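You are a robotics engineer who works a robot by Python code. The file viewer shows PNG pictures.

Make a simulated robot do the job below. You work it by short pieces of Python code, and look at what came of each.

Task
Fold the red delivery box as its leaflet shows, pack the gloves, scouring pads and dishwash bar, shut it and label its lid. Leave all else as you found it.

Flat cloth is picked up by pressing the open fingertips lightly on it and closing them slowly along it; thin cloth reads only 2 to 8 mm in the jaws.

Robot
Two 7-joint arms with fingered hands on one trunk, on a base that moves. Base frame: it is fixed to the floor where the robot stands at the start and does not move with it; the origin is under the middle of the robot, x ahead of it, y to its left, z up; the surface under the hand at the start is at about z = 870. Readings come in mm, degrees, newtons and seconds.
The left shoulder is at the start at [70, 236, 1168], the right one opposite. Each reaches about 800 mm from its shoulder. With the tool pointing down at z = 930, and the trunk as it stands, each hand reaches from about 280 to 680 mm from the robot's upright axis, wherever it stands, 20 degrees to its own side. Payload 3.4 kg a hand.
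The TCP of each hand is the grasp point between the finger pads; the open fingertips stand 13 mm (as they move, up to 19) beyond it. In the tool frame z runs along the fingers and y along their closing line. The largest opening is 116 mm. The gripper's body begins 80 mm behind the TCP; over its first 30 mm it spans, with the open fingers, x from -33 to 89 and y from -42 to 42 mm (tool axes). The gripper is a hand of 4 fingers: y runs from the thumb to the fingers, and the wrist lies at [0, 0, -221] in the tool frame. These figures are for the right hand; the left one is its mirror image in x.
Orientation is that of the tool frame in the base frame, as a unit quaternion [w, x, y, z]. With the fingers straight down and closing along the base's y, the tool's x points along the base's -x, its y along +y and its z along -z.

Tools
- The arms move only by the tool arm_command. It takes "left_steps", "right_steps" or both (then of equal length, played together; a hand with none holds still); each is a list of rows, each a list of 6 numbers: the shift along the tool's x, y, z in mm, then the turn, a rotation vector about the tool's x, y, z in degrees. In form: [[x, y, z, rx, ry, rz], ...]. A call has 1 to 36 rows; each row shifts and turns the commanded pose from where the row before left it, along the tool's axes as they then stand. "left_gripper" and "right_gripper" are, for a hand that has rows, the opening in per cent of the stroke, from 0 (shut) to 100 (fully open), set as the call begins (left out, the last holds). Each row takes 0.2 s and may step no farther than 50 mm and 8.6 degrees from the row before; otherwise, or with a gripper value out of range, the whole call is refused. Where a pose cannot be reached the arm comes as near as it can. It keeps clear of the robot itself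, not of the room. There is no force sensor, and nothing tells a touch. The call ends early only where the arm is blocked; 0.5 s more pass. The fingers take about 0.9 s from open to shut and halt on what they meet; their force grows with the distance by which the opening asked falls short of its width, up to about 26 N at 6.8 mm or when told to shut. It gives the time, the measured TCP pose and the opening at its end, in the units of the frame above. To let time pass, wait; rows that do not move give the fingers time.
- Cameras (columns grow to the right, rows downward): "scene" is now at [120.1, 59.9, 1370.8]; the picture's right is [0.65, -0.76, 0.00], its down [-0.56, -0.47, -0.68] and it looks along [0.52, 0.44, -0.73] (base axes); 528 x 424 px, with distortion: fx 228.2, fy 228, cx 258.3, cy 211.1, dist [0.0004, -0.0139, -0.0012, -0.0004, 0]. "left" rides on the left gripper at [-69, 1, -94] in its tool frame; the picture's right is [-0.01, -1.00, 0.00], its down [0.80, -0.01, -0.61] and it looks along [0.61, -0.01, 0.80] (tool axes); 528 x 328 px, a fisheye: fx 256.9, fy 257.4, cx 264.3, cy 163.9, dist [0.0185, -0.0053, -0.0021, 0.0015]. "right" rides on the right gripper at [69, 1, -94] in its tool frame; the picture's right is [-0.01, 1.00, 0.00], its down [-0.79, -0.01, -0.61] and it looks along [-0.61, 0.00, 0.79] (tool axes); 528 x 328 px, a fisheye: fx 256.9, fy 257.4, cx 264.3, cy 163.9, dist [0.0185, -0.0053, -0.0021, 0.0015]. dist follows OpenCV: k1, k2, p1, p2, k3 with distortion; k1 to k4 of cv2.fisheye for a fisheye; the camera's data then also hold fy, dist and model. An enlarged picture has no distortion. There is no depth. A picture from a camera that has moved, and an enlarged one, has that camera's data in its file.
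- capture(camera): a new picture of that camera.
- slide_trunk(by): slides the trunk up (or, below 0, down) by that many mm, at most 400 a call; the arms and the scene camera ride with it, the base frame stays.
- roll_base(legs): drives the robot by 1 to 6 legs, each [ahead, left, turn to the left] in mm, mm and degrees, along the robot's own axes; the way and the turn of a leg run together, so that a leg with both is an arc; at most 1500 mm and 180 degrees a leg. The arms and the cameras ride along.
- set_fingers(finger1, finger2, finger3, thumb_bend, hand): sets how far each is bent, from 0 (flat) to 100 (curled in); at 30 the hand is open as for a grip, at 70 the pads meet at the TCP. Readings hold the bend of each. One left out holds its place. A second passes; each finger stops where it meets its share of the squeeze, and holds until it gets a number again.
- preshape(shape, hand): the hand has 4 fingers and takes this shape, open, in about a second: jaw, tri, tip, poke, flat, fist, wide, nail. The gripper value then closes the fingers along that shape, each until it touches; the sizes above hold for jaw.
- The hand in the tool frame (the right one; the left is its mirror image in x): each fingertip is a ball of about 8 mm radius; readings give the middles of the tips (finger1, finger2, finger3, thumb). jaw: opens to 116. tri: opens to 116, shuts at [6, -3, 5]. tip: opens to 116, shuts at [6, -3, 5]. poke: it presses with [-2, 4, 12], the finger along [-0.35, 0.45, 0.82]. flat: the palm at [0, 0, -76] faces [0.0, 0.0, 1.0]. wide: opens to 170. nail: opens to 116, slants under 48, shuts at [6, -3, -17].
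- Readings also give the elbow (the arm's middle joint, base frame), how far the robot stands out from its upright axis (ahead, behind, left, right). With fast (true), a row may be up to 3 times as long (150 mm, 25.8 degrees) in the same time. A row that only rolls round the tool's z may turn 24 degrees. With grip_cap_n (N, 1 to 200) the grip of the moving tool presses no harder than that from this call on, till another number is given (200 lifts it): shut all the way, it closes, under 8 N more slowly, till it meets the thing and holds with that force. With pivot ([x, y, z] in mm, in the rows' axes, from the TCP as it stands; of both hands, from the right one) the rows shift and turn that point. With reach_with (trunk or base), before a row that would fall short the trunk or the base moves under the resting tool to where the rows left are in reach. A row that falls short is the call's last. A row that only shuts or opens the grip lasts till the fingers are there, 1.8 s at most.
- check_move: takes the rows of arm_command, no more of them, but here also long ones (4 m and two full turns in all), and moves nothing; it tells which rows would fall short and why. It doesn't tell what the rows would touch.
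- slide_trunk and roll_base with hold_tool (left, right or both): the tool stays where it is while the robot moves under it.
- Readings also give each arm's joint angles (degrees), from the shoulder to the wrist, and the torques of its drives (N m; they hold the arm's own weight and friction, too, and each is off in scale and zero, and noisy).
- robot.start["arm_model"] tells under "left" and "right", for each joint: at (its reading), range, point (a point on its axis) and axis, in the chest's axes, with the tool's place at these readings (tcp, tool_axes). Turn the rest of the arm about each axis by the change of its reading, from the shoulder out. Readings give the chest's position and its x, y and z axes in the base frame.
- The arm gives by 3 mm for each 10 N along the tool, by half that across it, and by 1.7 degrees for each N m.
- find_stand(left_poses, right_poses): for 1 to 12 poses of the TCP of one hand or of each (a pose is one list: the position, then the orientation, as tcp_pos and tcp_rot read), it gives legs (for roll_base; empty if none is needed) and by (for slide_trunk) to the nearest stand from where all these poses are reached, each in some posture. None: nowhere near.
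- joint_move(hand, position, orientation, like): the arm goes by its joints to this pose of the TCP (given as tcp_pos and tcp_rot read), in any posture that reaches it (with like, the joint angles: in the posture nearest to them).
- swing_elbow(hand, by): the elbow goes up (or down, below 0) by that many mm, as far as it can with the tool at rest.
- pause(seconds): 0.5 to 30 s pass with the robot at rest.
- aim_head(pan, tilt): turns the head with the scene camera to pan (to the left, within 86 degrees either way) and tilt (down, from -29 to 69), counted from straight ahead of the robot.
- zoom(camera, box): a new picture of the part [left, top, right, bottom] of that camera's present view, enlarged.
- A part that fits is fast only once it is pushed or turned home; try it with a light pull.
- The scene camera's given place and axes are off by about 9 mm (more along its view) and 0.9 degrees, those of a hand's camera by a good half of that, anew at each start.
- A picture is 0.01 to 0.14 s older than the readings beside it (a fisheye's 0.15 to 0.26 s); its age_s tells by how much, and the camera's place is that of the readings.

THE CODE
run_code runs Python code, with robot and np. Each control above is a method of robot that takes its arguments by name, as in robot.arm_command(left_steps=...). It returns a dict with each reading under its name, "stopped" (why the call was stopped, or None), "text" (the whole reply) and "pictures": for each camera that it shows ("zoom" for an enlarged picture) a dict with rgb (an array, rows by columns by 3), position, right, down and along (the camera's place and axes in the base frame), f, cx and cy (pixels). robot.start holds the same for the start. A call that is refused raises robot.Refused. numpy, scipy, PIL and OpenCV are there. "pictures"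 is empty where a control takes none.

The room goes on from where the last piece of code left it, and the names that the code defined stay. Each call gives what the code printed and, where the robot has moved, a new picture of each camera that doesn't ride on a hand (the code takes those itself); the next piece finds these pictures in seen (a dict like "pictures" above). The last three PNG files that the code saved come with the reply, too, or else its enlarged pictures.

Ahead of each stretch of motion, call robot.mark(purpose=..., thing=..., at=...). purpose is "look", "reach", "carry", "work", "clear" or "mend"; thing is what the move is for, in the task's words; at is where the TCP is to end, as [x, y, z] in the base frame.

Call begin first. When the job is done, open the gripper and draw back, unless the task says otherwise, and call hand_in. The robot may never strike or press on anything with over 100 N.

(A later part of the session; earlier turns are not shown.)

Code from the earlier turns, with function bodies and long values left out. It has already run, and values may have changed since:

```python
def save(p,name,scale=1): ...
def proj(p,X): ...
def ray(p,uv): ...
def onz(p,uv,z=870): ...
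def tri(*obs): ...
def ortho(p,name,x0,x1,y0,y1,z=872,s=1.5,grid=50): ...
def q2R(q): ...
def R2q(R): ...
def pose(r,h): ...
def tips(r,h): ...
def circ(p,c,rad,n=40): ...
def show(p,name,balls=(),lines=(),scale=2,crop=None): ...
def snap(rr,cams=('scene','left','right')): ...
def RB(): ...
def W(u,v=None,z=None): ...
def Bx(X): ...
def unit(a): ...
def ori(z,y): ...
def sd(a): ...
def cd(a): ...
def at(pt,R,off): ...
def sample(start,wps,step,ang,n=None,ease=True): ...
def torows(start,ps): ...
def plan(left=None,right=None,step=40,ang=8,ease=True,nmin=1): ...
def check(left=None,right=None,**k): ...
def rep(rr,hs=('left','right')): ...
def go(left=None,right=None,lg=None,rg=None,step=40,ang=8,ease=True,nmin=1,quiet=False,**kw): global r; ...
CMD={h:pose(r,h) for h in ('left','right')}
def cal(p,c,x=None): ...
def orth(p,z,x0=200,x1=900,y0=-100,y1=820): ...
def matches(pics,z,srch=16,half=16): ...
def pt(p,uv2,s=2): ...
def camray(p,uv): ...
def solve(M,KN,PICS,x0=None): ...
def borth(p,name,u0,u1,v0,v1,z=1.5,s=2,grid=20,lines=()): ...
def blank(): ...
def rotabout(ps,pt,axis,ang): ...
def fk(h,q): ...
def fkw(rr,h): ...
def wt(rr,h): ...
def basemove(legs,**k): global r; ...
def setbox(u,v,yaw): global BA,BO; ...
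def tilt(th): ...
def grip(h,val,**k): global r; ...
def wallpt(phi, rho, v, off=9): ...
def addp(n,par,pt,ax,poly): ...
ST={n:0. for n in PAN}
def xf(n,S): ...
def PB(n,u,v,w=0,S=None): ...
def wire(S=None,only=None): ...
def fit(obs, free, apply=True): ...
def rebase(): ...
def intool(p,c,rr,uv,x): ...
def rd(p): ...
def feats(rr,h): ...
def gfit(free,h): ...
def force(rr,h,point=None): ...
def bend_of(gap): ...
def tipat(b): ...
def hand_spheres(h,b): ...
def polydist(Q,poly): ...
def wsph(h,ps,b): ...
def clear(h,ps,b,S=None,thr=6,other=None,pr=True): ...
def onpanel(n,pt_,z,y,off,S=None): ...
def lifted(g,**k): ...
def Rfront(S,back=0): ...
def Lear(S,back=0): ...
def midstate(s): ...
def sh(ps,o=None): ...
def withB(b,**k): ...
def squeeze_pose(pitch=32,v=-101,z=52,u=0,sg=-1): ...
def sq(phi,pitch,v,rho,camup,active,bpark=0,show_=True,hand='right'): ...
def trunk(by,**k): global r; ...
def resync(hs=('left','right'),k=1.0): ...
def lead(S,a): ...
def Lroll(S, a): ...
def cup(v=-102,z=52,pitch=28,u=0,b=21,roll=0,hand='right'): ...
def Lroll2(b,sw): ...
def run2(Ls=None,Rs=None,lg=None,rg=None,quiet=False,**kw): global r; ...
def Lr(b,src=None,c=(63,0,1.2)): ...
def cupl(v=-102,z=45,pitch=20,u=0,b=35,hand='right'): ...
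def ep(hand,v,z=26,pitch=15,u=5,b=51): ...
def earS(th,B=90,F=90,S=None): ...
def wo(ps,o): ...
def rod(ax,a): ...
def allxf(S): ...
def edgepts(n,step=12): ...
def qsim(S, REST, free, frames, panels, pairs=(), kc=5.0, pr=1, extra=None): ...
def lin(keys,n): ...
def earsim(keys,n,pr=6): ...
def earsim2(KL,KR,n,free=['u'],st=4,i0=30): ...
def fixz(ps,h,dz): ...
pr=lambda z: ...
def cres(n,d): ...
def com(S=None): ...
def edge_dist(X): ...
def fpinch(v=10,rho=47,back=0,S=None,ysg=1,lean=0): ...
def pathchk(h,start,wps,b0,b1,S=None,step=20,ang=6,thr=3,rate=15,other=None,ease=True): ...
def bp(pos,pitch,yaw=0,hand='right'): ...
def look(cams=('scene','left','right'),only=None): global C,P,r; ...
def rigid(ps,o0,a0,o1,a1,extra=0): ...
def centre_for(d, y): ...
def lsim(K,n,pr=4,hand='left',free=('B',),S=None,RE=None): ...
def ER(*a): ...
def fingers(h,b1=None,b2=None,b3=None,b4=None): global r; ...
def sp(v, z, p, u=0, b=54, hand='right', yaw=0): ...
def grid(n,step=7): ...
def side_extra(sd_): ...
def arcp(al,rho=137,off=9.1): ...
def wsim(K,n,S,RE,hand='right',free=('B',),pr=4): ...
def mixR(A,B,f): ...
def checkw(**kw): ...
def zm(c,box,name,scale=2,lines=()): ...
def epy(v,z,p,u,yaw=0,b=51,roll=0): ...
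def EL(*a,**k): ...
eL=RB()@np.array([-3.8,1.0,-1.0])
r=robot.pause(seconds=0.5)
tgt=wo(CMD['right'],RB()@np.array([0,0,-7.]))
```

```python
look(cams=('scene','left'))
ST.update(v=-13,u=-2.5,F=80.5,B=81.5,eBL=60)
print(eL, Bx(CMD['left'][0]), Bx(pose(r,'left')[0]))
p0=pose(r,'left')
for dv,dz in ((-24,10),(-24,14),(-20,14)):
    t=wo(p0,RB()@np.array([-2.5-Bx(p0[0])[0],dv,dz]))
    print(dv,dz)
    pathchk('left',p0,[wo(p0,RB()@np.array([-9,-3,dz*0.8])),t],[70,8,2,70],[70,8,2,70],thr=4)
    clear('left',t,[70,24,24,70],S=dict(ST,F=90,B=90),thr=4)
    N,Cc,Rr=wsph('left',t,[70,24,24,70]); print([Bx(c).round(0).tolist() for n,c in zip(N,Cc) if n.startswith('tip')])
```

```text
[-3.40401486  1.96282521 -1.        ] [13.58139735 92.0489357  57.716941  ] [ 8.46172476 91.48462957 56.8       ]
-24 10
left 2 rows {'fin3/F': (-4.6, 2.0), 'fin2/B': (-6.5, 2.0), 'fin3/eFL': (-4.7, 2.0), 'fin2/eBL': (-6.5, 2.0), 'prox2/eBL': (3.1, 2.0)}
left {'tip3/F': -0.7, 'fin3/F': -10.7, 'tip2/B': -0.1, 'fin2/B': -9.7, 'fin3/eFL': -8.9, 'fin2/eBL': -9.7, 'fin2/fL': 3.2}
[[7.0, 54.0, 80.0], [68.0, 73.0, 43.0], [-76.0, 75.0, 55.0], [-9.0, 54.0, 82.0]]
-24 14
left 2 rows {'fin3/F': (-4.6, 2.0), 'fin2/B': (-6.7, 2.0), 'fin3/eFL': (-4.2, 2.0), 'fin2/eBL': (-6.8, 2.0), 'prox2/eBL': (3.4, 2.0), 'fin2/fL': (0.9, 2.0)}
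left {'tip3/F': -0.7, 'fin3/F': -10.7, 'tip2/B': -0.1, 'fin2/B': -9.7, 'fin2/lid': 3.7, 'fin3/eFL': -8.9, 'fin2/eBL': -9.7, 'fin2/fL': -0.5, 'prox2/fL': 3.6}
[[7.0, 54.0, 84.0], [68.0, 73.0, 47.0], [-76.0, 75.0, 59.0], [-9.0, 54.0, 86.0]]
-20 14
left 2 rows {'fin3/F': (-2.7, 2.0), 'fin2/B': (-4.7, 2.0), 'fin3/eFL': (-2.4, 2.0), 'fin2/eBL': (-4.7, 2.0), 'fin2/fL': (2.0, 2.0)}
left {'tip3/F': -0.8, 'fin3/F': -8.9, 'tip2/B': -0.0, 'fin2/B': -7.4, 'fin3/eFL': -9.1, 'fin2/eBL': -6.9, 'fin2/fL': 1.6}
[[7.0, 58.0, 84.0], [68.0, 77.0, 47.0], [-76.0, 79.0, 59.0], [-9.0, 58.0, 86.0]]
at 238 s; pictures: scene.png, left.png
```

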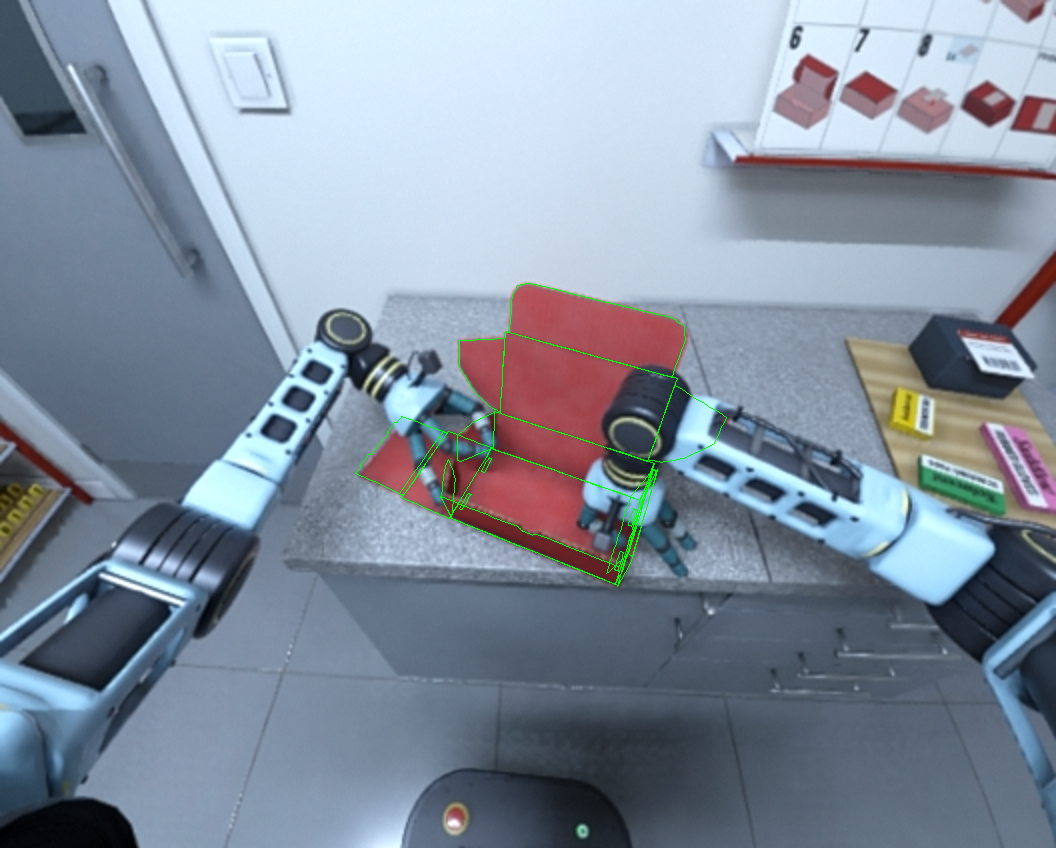

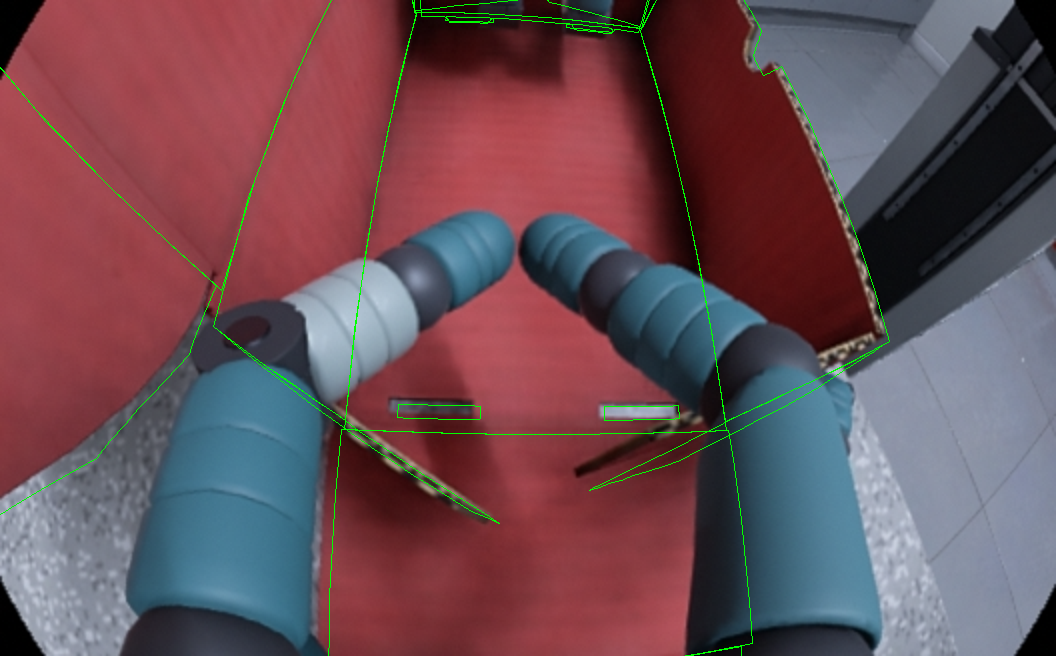

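```python
tgt=wo(CMD['left'],RB()@np.array([-5,-10.5,9.]))
robot.mark(purpose='mend',thing='front and back walls of the box',at=tgt[0].tolist())
fingers('left',None,16,2,None)
go(left=[tgt],step=6,ease=False)
fingers('left',None,38,27,None); rep(r,['right']); print(force(r,'right'))
z1=zm('left',[200,0,330,50],'z1.png',scale=2)
look(cams=('left','right'),only=())
```

```text
t 240.3 None
left tcp [ 9.5 92.5 57.7] err [-4.   0.4 -0. ] [ 0.  -0.3  0.7] w 1.6 bend [70.0, 17.0, 2.0, 70.0] 
   tips [[19.3, 79.5, 70.8], [86.2, 102.1, 34.4], [-81.0, 110.3, 53.4], [1.9, 79.7, 71.4]] 
   q [46.0, 15.7, -23.7, 54.1, 89.8, -104.7, 3.0] tau [10.31, 0.7, 2.08, 5.69, 0.55, -0.07, 0.04]
t 241.2 rows 3
left tcp [ 4.5 82.  66.4] err [-4.1  0.5 -0.3] [ 0.3 -0.4  0.5] w 1.6 bend [70.0, 17.0, 2.0, 70.0] 
   tips [[14.2, 68.9, 79.5], [81.2, 91.5, 43.2], [-86.0, 100.0, 62.1], [-3.2, 69.2, 80.0]] 
   q [44.0, 16.0, -23.2, 59.5, 90.3, -104.3, 6.6] tau [9.82, 1.73, 2.87, 6.17, 0.7, -0.07, 0.05]
t 242.1 None
left tcp [ 4.4 84.  66.7] err [-4.2  2.5 -0. ] [ 0.  -0.2  0.2] w 1.6 bend [70.0, 21.0, 10.0, 70.0] 
   tips [[14.1, 71.0, 79.8], [77.7, 92.4, 43.3], [-80.5, 98.9, 60.0], [-3.3, 71.3, 80.4]] 
   q [44.4, 15.9, -23.4, 58.9, 90.4, -104.8, 6.3] tau [10.42, -1.01, 2.18, 5.54, 0.74, 0.32, 0.07]
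right tcp [ -3.5 -98.5   5.1] err [-0.7 -2.2  9.5] [-0.5  0.2  0.7] w 58.9 bend [88.0, 86.0, 5.0, 0.0] 
   tips [[-22.4, -112.3, 25.0], [15.1, -112.9, 23.5], [14.4, -187.7, 14.2], [-23.1, -186.6, 13.8]] 
   q [57.0, 31.4, -70.4, 103.8, 63.4, -97.7, -3.4] tau [0.47, 1.1, -1.19, -1.64, -0.38, 1.54, 0.41]
[  1.6   6.5 -32.8]
at 242 s; pictures: scene, z1.png, left.png, right.png
```

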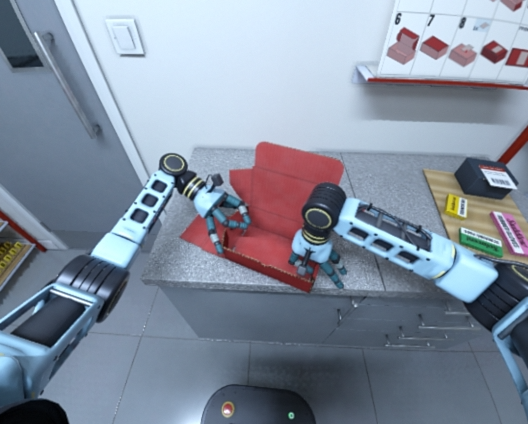

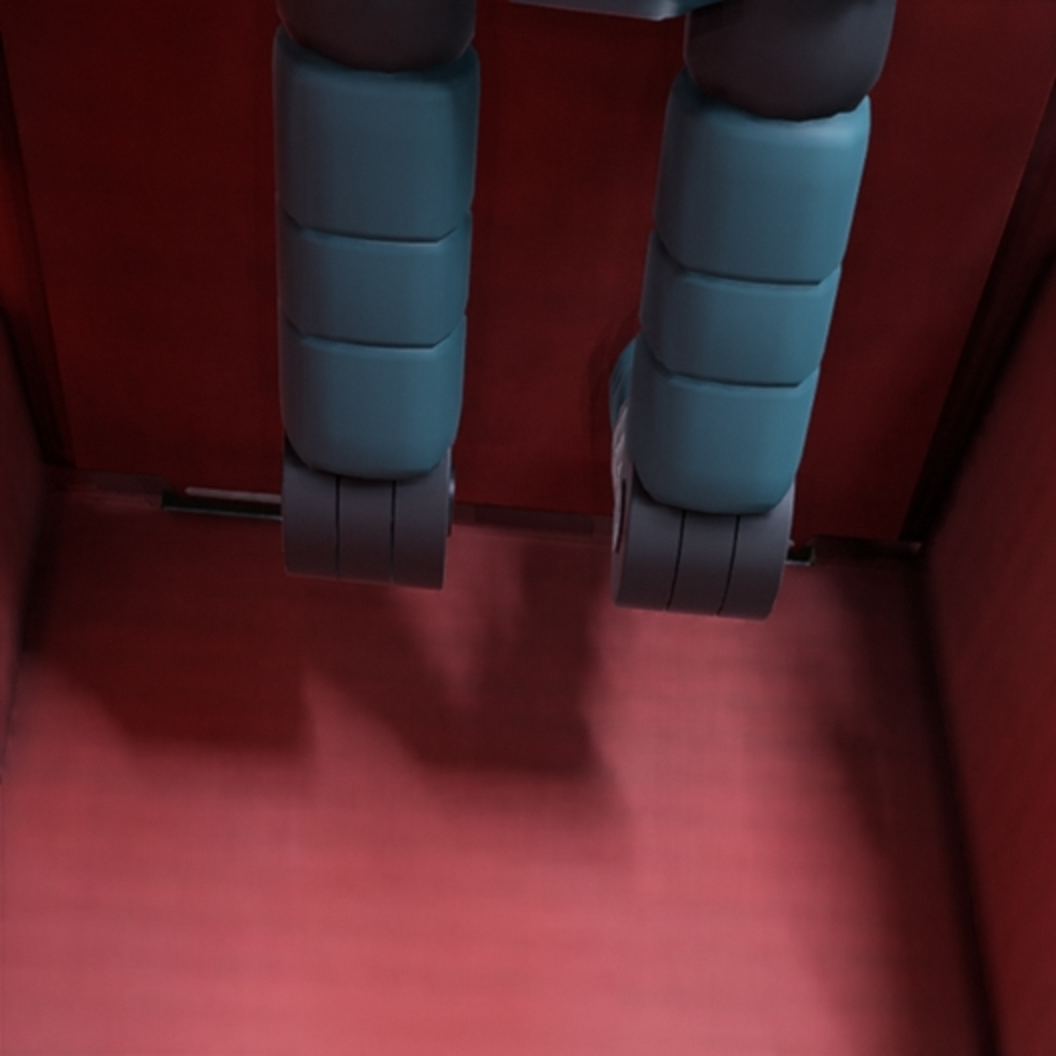

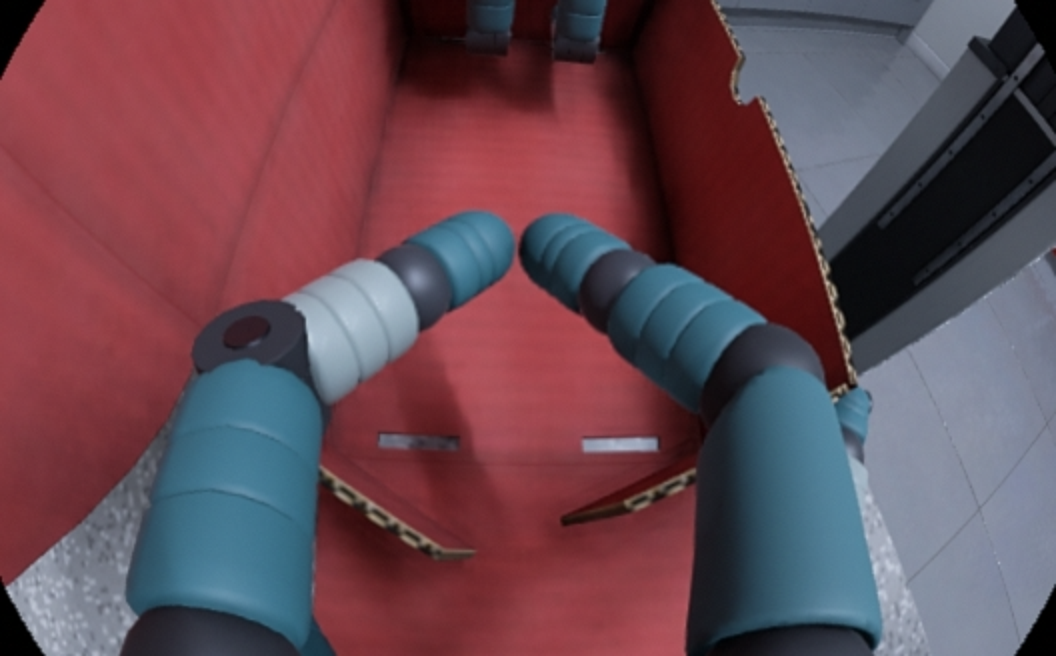

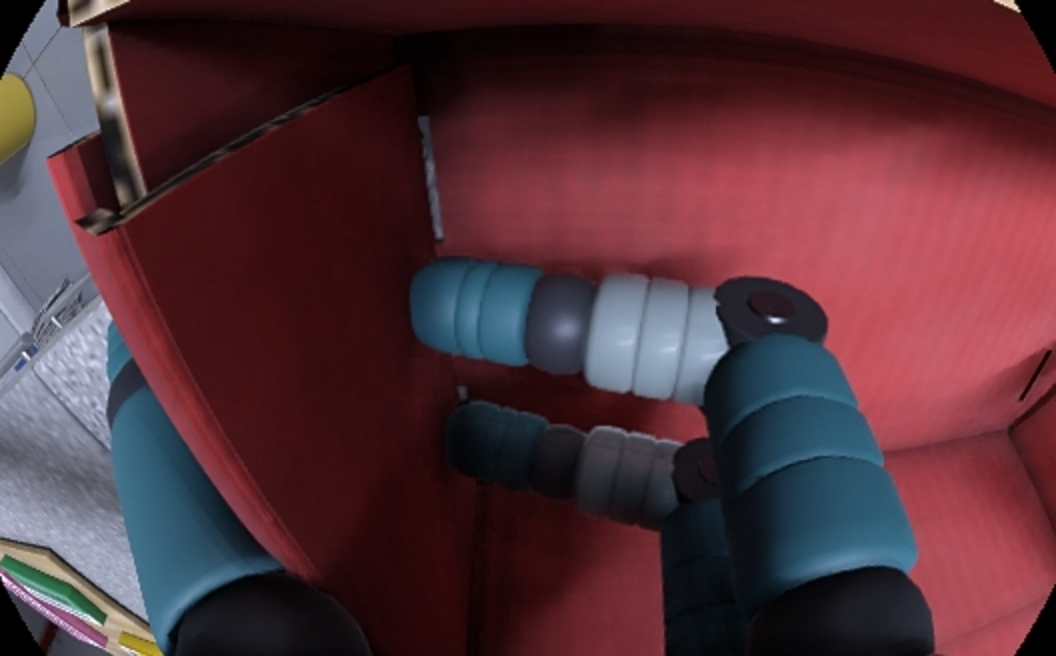

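```python
tgt=wo(CMD['right'],RB()@np.array([0,0,9.]))
robot.mark(purpose='work',thing='front and back walls of the box',at=tgt[0].tolist())
go(right=[tgt],step=4.5,ease=False); print(force(r,'right'))
fingers('left',None,38,27,None); rep(r,['right']); print(force(r,'right'))
z1=zm('left',[200,0,330,50],'z1.png',scale=2)
look(cams=('left','right'),only=())
```

```text
t 243.1 rows 2
right tcp [ -2.8 -98.2   5.8] err [-0.  -1.9  1.2] [-0.5 -0.1 -0. ] w 65.2 bend [88.0, 86.0, 6.0, 0.0] 
   tips [[-22.0, -111.8, 25.6], [15.5, -112.9, 24.2], [14.4, -185.2, 13.4], [-23.8, -193.2, 21.1]] 
   q [57.0, 31.6, -70.3, 104.5, 63.1, -97.9, -2.4] tau [6.95, 1.19, 4.31, 0.98, -0.23, 0.49, -0.04]
[  0.7   1.9 -11.7]
t 244.1 None
left tcp [ 6.  82.8 65.6] err [-2.5  1.3 -1.1] [-0.  -0.3  0.2] w 1.6 bend [70.0, 22.0, 9.0, 70.0] 
   tips [[15.7, 69.8, 78.8], [77.9, 90.4, 41.9], [-80.2, 97.2, 59.0], [-1.7, 70.1, 79.3]] 
   q [44.1, 16.1, -23.3, 59.6, 90.4, -104.7, 6.7] tau [9.87, 0.54, 2.33, 5.31, 0.5, 0.24, 0.08]
right tcp [ -2.4 -99.2   5.8] err [ 0.4 -2.8  1.2] [-0.6 -0.1 -0. ] w 65.8 bend [88.0, 86.0, 0.0, 0.0] 
   tips [[-21.3, -115.2, 25.9], [15.9, -113.8, 24.3], [13.7, -193.5, 19.7], [-23.7, -195.2, 22.5]] 
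   q [57.0, 31.4, -70.3, 104.5, 63.1, -98.0, -2.3] tau [7.59, 1.45, 4.35, 0.77, -0.16, 0.29, 0.07]
[  0.5   1.  -10.7]
at 244 s; pictures: scene, z1.png, left.png, right.png
```

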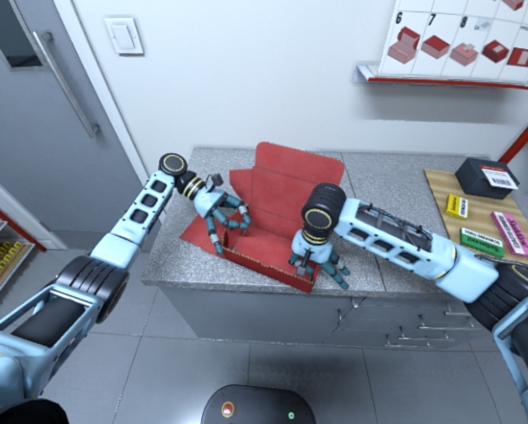

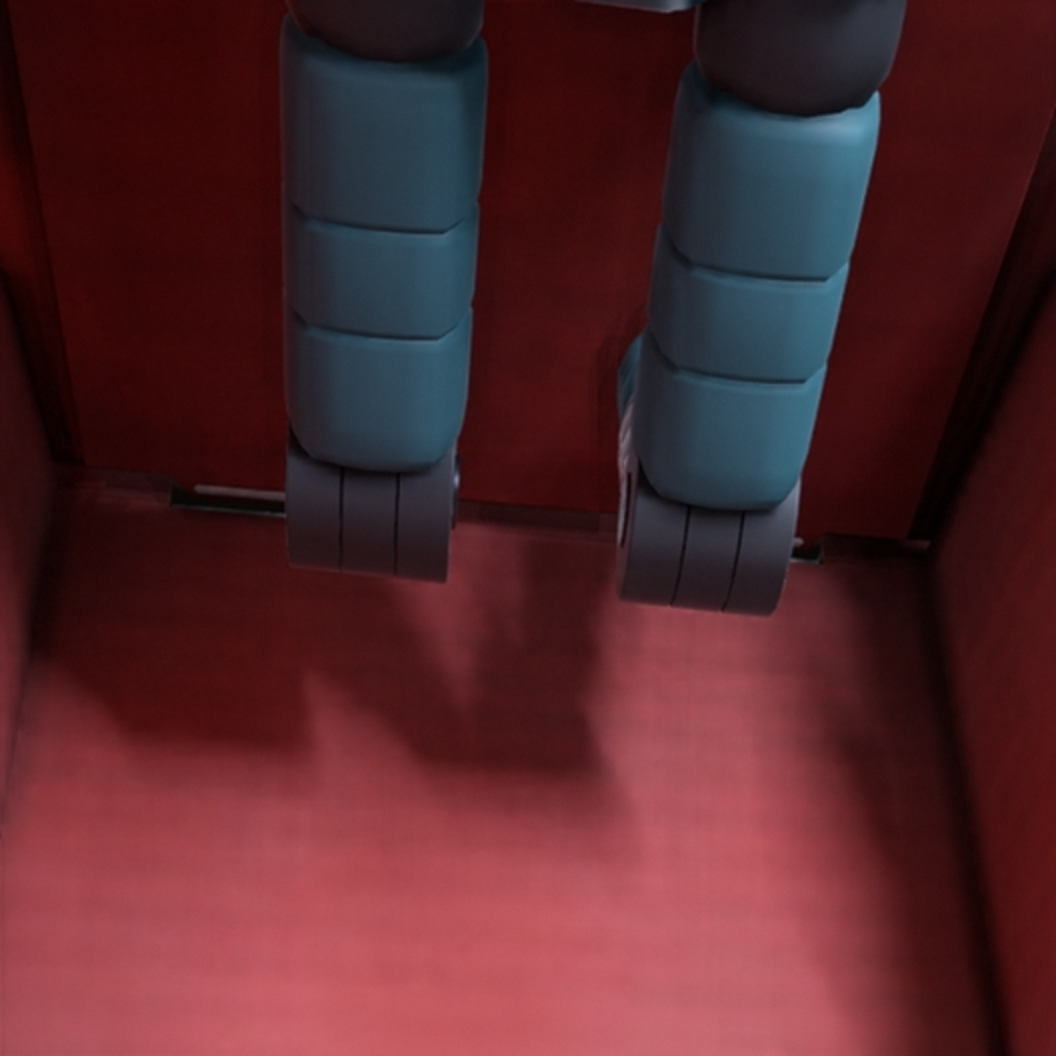

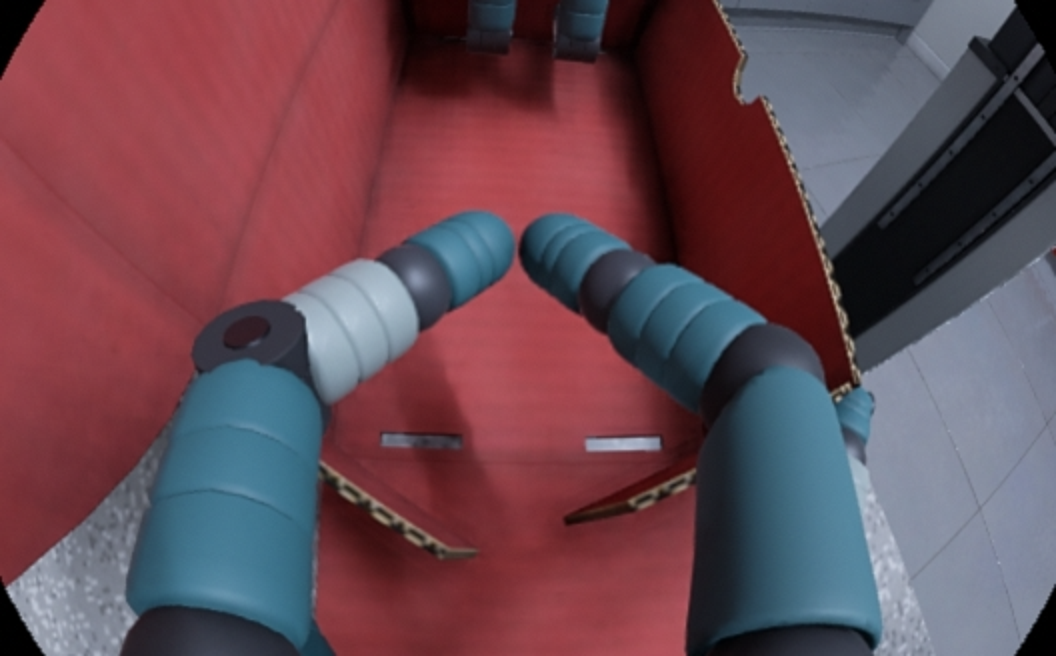

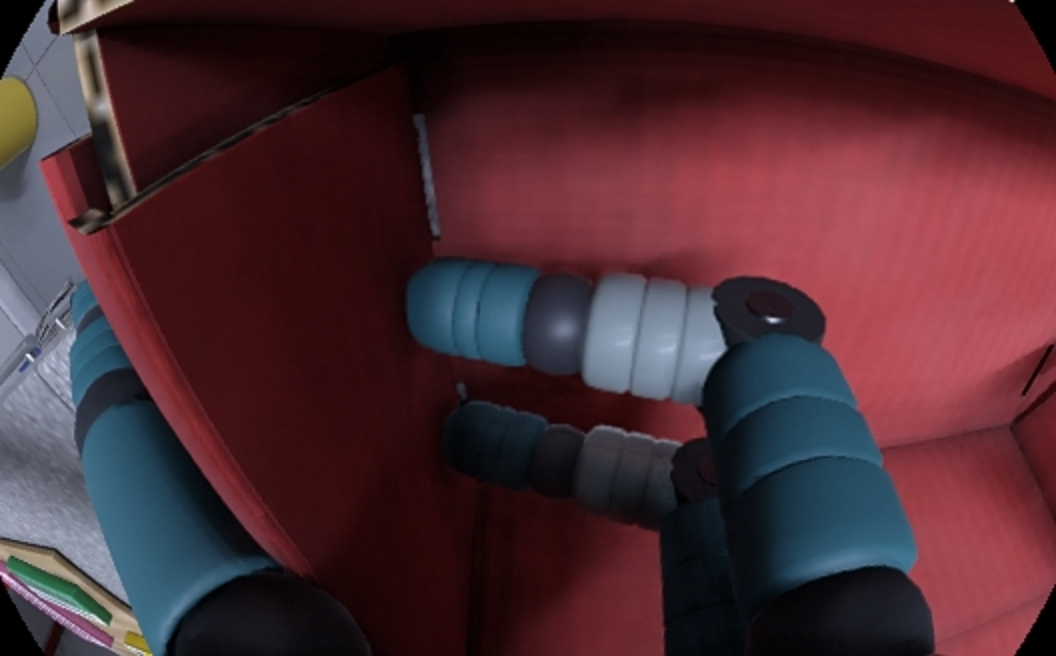

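```python
zr=zm('right',[10,50,110,150],'z1.png',scale=2)
z2=zm('left',[215,0,315,20],'z2.png',scale=2)
z3=zm('scene',[290,235,345,295],'z3.png',scale=2)
print(Bx(zr['position']))
```

```text
[-67.16803785 -96.57516987  99.57972801]
at 244 s; pictures: z1.png, z2.png, z3.png
```

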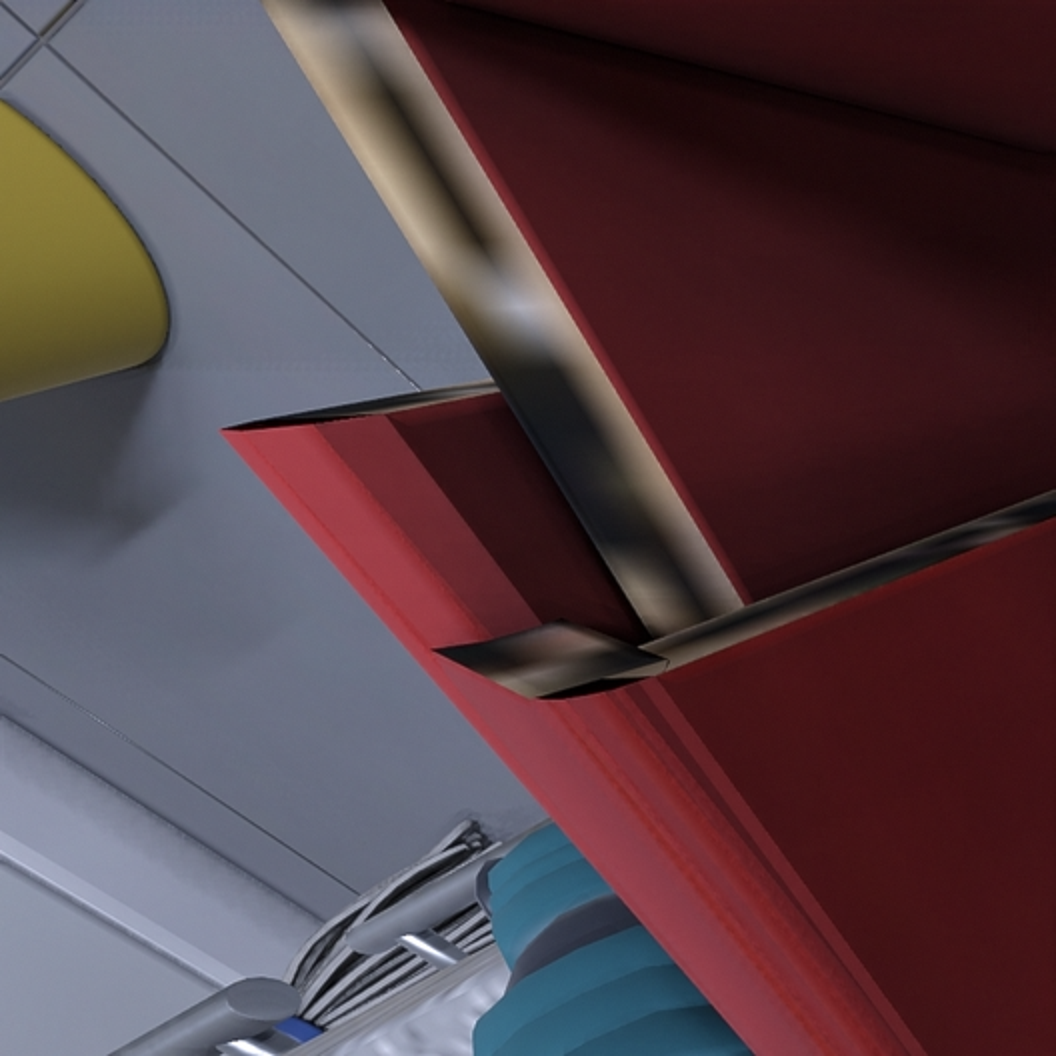

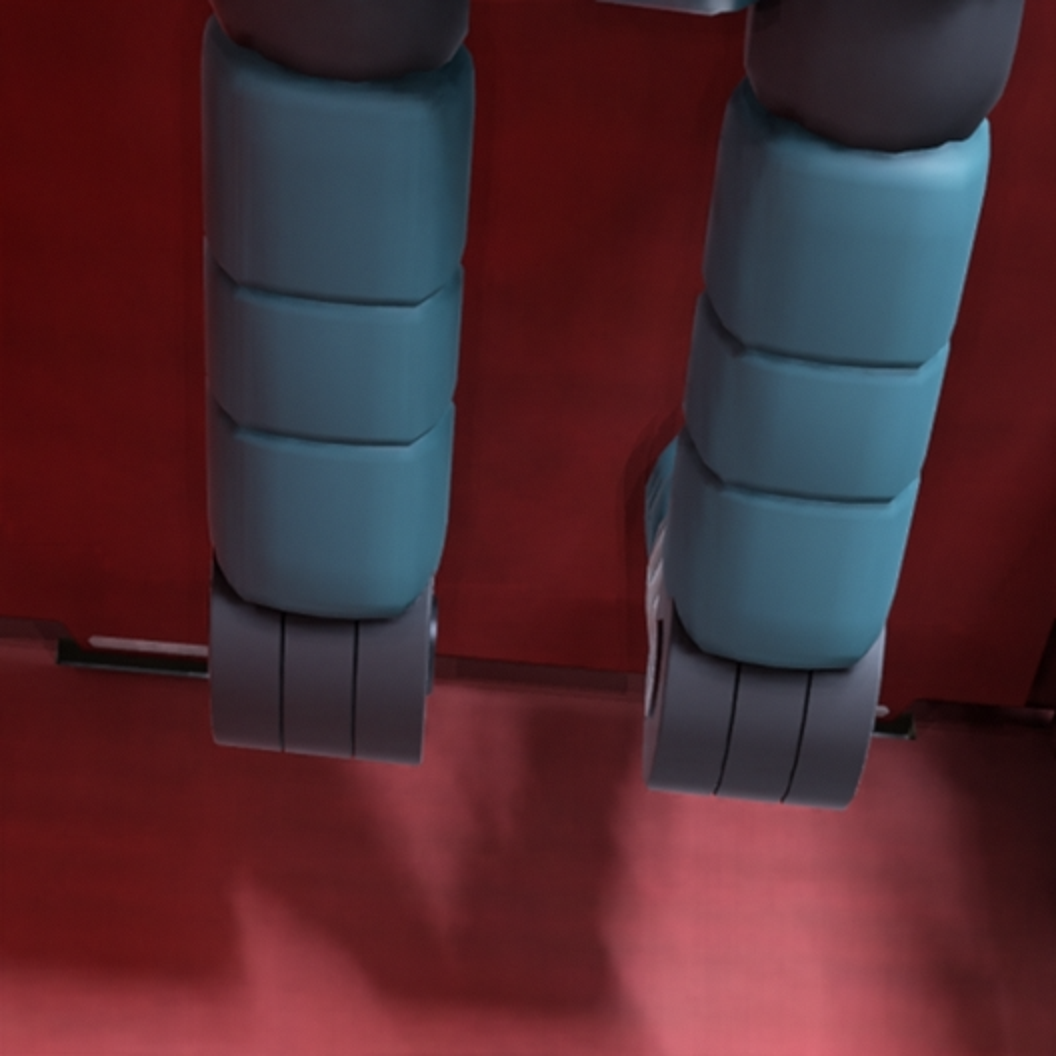

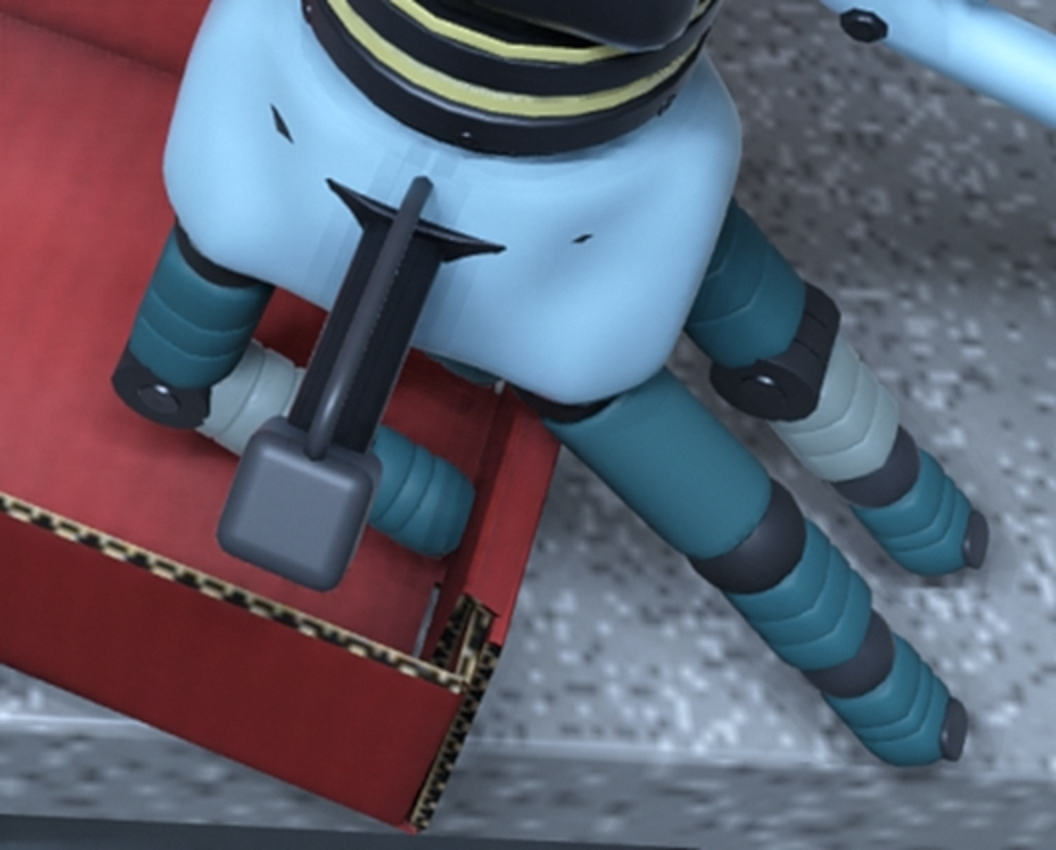

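```python
def onu(p,uv,u,ax=0):
    o=Bx(p['position']); d=ray(p,pt(None,uv))@RB(); return o+d*(u-o[ax])/d[ax]
for u0 in (-59,-60):
  print('u0',u0)
  for nm,uv in (('spine top outer',(433,650)),('spine bottom outer',(560,620)),('spine bottom inner',(668,662)),('spine top inner',(540,698)),('inner wall top inner face',(660,676)),('inner wall outer face low',(1056,490)),('inner wall inner face low',(1056,518))):
    print(' ',nm,onu(zr,uv,u0).round(1))
  print('  outer wall top',onu(zr,(221,430),u0-4).round(1),onu(zr,(387,415),u0-4).round(1))
for z0 in (74,76,78):
    print(z0,[onu(zr,uv,z0,2).round(1).tolist() for uv in ((433,650),(540,698),(750,1056),(221,430),(640,640),(745,603),(265,0),(385,0))])
```

```text
u0 -59
  spine top outer [ -59.  -128.9   74.9]
  spine bottom outer [ -59.  -127.6   72.9]
  spine bottom inner [ -59.  -122.    76.2]
  spine top inner [ -59.  -123.1   78.2]
  inner wall top inner face [ -59.  -121.4   77.1]
  inner wall outer face low [ -59.  -121.8   60.6]
  inner wall inner face low [ -59.  -119.6   64.5]
  outer wall top [ -63.  -137.1   69.2] [ -63.  -134.2   67.8]
u0 -60
  spine top outer [ -60.  -124.9   77.9]
  spine bottom outer [ -60.  -123.8   76.2]
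  spine bottom inner [ -60.  -118.9   79.1]
  spine top inner [ -60.  -119.9   80.8]
  inner wall top inner face [ -60.  -118.4   79.9]
  inner wall outer face low [ -60.  -118.7   65.4]
  inner wall inner face low [ -60.  -116.8   68.8]
  outer wall top [ -64.  -127.4   76.5] [ -64.  -125.2   75.4]
74 [[-58.7, -130.0, 74.0], [-57.4, -128.3, 74.0], [-45.4, -130.4, 74.0], [-63.7, -130.7, 74.0], [-58.8, -124.7, 74.0], [-59.6, -121.6, 74.0], [-70.4, -123.6, 74.0], [-70.3, -121.4, 74.0]]
76 [[-59.4, -127.4, 76.0], [-58.2, -125.8, 76.0], [-47.1, -127.7, 76.0], [-63.9, -128.0, 76.0], [-59.4, -122.5, 76.0], [-60.2, -119.7, 76.0], [-70.1, -121.5, 76.0], [-70.1, -119.5, 76.0]]
78 [[-60.0, -124.7, 78.0], [-58.9, -123.3, 78.0], [-48.8, -125.1, 78.0], [-64.2, -125.4, 78.0], [-60.1, -120.3, 78.0], [-60.8, -117.7, 78.0], [-69.9, -119.3, 78.0], [-69.8, -117.5, 78.0]]
at 244 s; pictures: none, as the robot has not moved
```

```python
robot.mark(purpose='work',thing='right inner wall of the box',at=pose(r,'right')[0].tolist())
fingers('right',83,83); print(force(r,'right'), r['right_fingertips']); rep(r,['left'])
look(cams=('left','right'),only=())
zr=zm('right',[10,50,110,150],'z1.png',scale=2)
```

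```text
t 245.5 None
right tcp [  -2.3 -101.6    6.8] err [ 0.4 -5.3  2.2] [-0.8 -0.1  0.1] w 69.4 bend [83.0, 84.0, 0.0, 0.0] 
   tips [[-21.0, -112.1, 19.8], [16.1, -113.4, 19.6], [14.4, -193.8, 21.5], [-23.2, -197.1, 23.1]] 
   q [57.1, 31.4, -70.4, 104.4, 63.1, -98.2, -2.4] tau [8.1, 0.83, 4.96, 1.19, -0.11, 1.01, 0.21]
[  0.5   4.1 -10.4] [[18.4, -11.0, -12.9], [-18.7, -11.6, -12.6], [-18.6, -92.0, -13.4], [18.9, -96.1, -15.0]]
left tcp [ 7.1 83.5 66.1] err [-1.5  1.9 -0.6] [ 0.  -0.1  0.3] w 1.6 bend [70.0, 23.0, 11.0, 70.0] 
   tips [[16.9, 70.5, 79.2], [78.5, 90.6, 42.0], [-76.0, 96.6, 59.0], [-0.6, 70.8, 79.8]] 
   q [44.2, 16.1, -23.3, 59.4, 90.4, -104.8, 6.7] tau [9.32, 0.09, 1.78, 5.52, 0.55, 0.03, 0.01]
at 246 s; pictures: scene, left.png, right.png, z1.png
```

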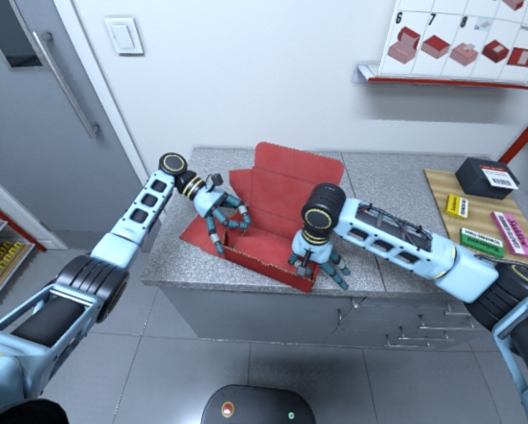

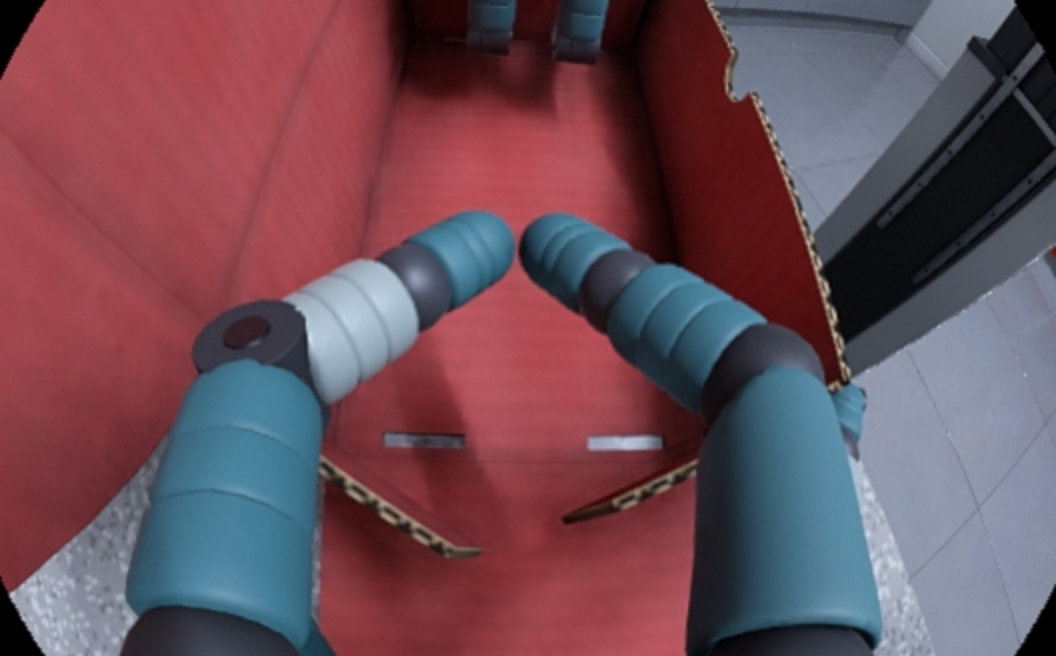

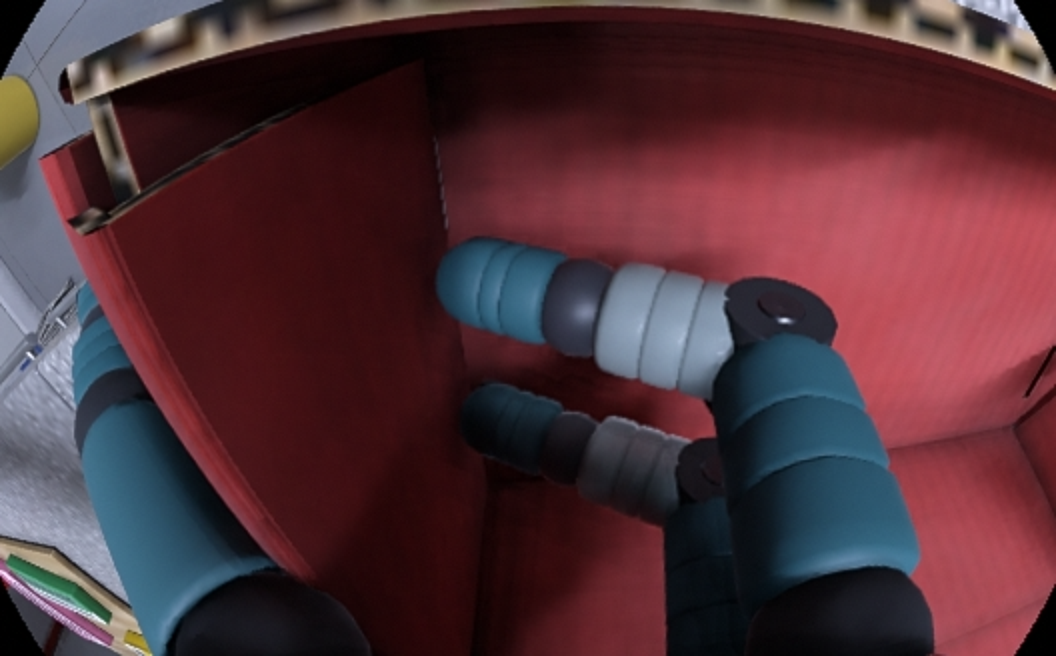

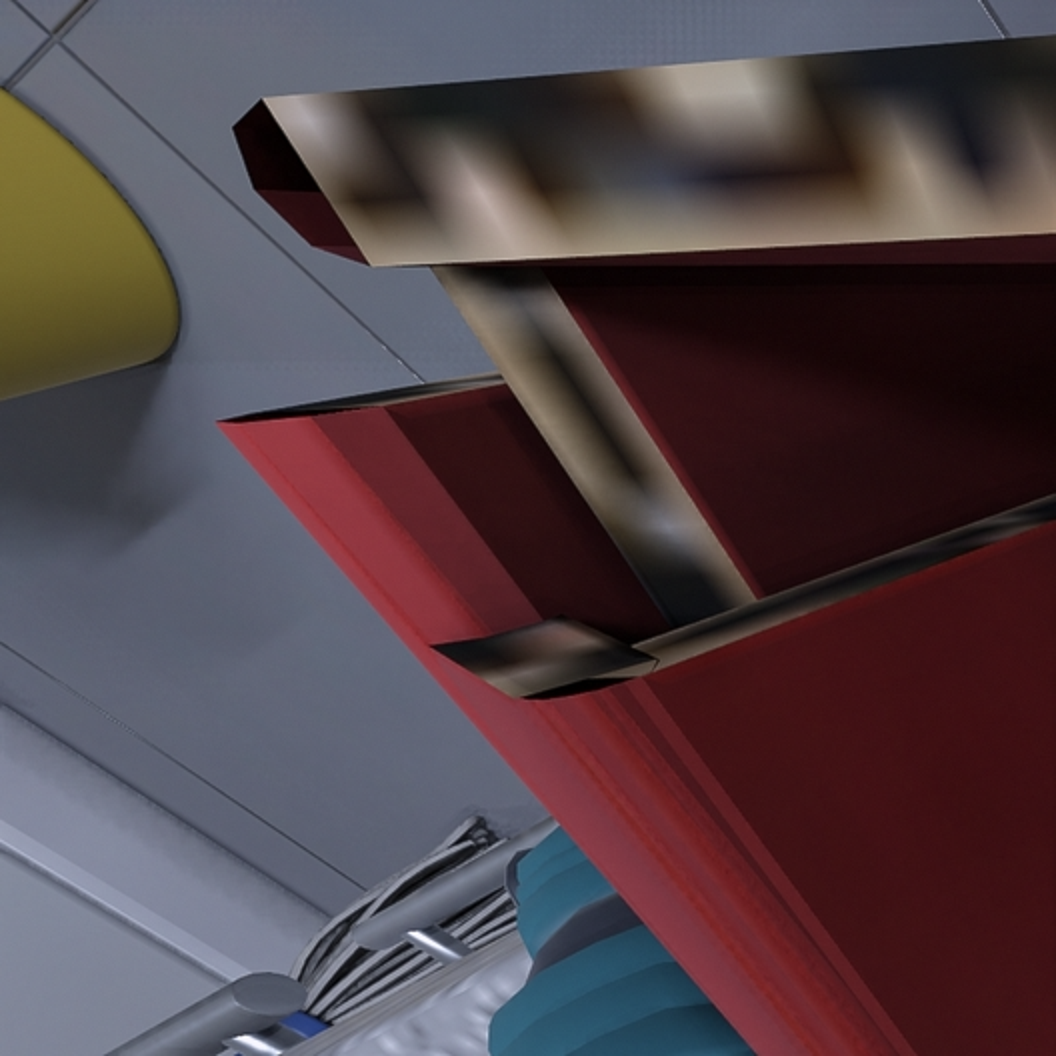

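```python
def palmp(v,z,p=82,u=-2.8,y=-12,hand='right'):
    sg=1 if hand=='right' else -1
    R=sp(100,50,p,0,54,hand)[1]
    return at([u,-sg*v,z],R,[0,y,-76])
print(Bx(CMD['right'][0]+CMD['right'][1]@np.array([0,-12,-76.])), Bx(pose(r,'right')[0]+pose(r,'right')[1]@np.array([0,-12,-76.])))
w1=palmp(125,75.5,82.5); w2=palmp(125,69,82.5)
print(Bx(w1[0]),Bx(w2[0]), [Bx(w1[0]+w1[1]@np.array(t)).round(1) for t in r['right_fingertips']])
check(right=[w1,w2],step=5,ang=3,ease=False)
robot.mark(purpose='work',thing='top of the right side wall',at=w2[0].tolist())
go(right=[w1],step=5,ang=2.5,ease=False); print(force(r,'right'), r['right_fingertips']); rep(r,['left'])
z2=zm('left',[200,0,330,50],'z2.png',scale=2)
look(cams=('right',),only=())
zr=zm('right',[40,50,160,170],'z1.png',scale=2)
```

```text
[  -3.05983512 -108.34459151   80.6       ] [  -2.71104166 -112.5795695    82.95898356]
[  -2.8        -103.18267105    1.71650484] [  -2.8        -103.18267105   -4.78349516] [array([ -21.2, -115.8,   13.1]), array([  15.9, -116.3,   12.7]), array([  15.8, -196.1,    3. ]), array([ -21.7, -200.4,    4. ])]
4 rows: every row is in reach
right fingertips at the last pose, as now bent (base frame): [[299.0, 338.0, 876.0], [335.0, 326.0, 876.0], [315.0, 248.0, 866.0], [278.0, 258.0, 866.0]]
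t 247.0 rows 4
right tcp [  -2.3 -104.5    2.9] err [ 0.5 -1.3  1.2] [-2.2 -0.3  0.1] w 68.2 bend [83.0, 82.0, 2.0, 0.0] 
   tips [[-20.8, -116.7, 14.6], [15.7, -115.4, 12.5], [16.5, -195.0, 3.3], [-21.2, -199.2, 8.8]] 
   q [54.0, 37.1, -68.3, 109.5, 62.9, -91.9, -4.8] tau [6.83, 3.74, 4.44, 0.86, 0.16, -0.3, 0.22]
[-0.9 -1.3 -8.9] [[18.4, -11.0, -12.9], [-18.1, -10.0, -10.5], [-18.7, -90.1, -8.8], [19.0, -93.7, -14.8]]
left tcp [ 6.8 83.  65.3] err [-1.8  1.5 -1.4] [-0.  -0.2  0.5] w 1.6 bend [70.0, 26.0, 15.0, 70.0] 
   tips [[16.6, 70.0, 78.4], [76.3, 89.3, 40.8], [-73.8, 94.3, 56.6], [-0.8, 70.2, 79.0]] 
   q [43.8, 16.1, -23.2, 60.0, 90.4, -104.5, 6.9] tau [9.85, 1.89, 2.62, 5.94, 0.43, 0.05, 0.08]
at 247 s; pictures: scene, z2.png, right.png, z1.png
```

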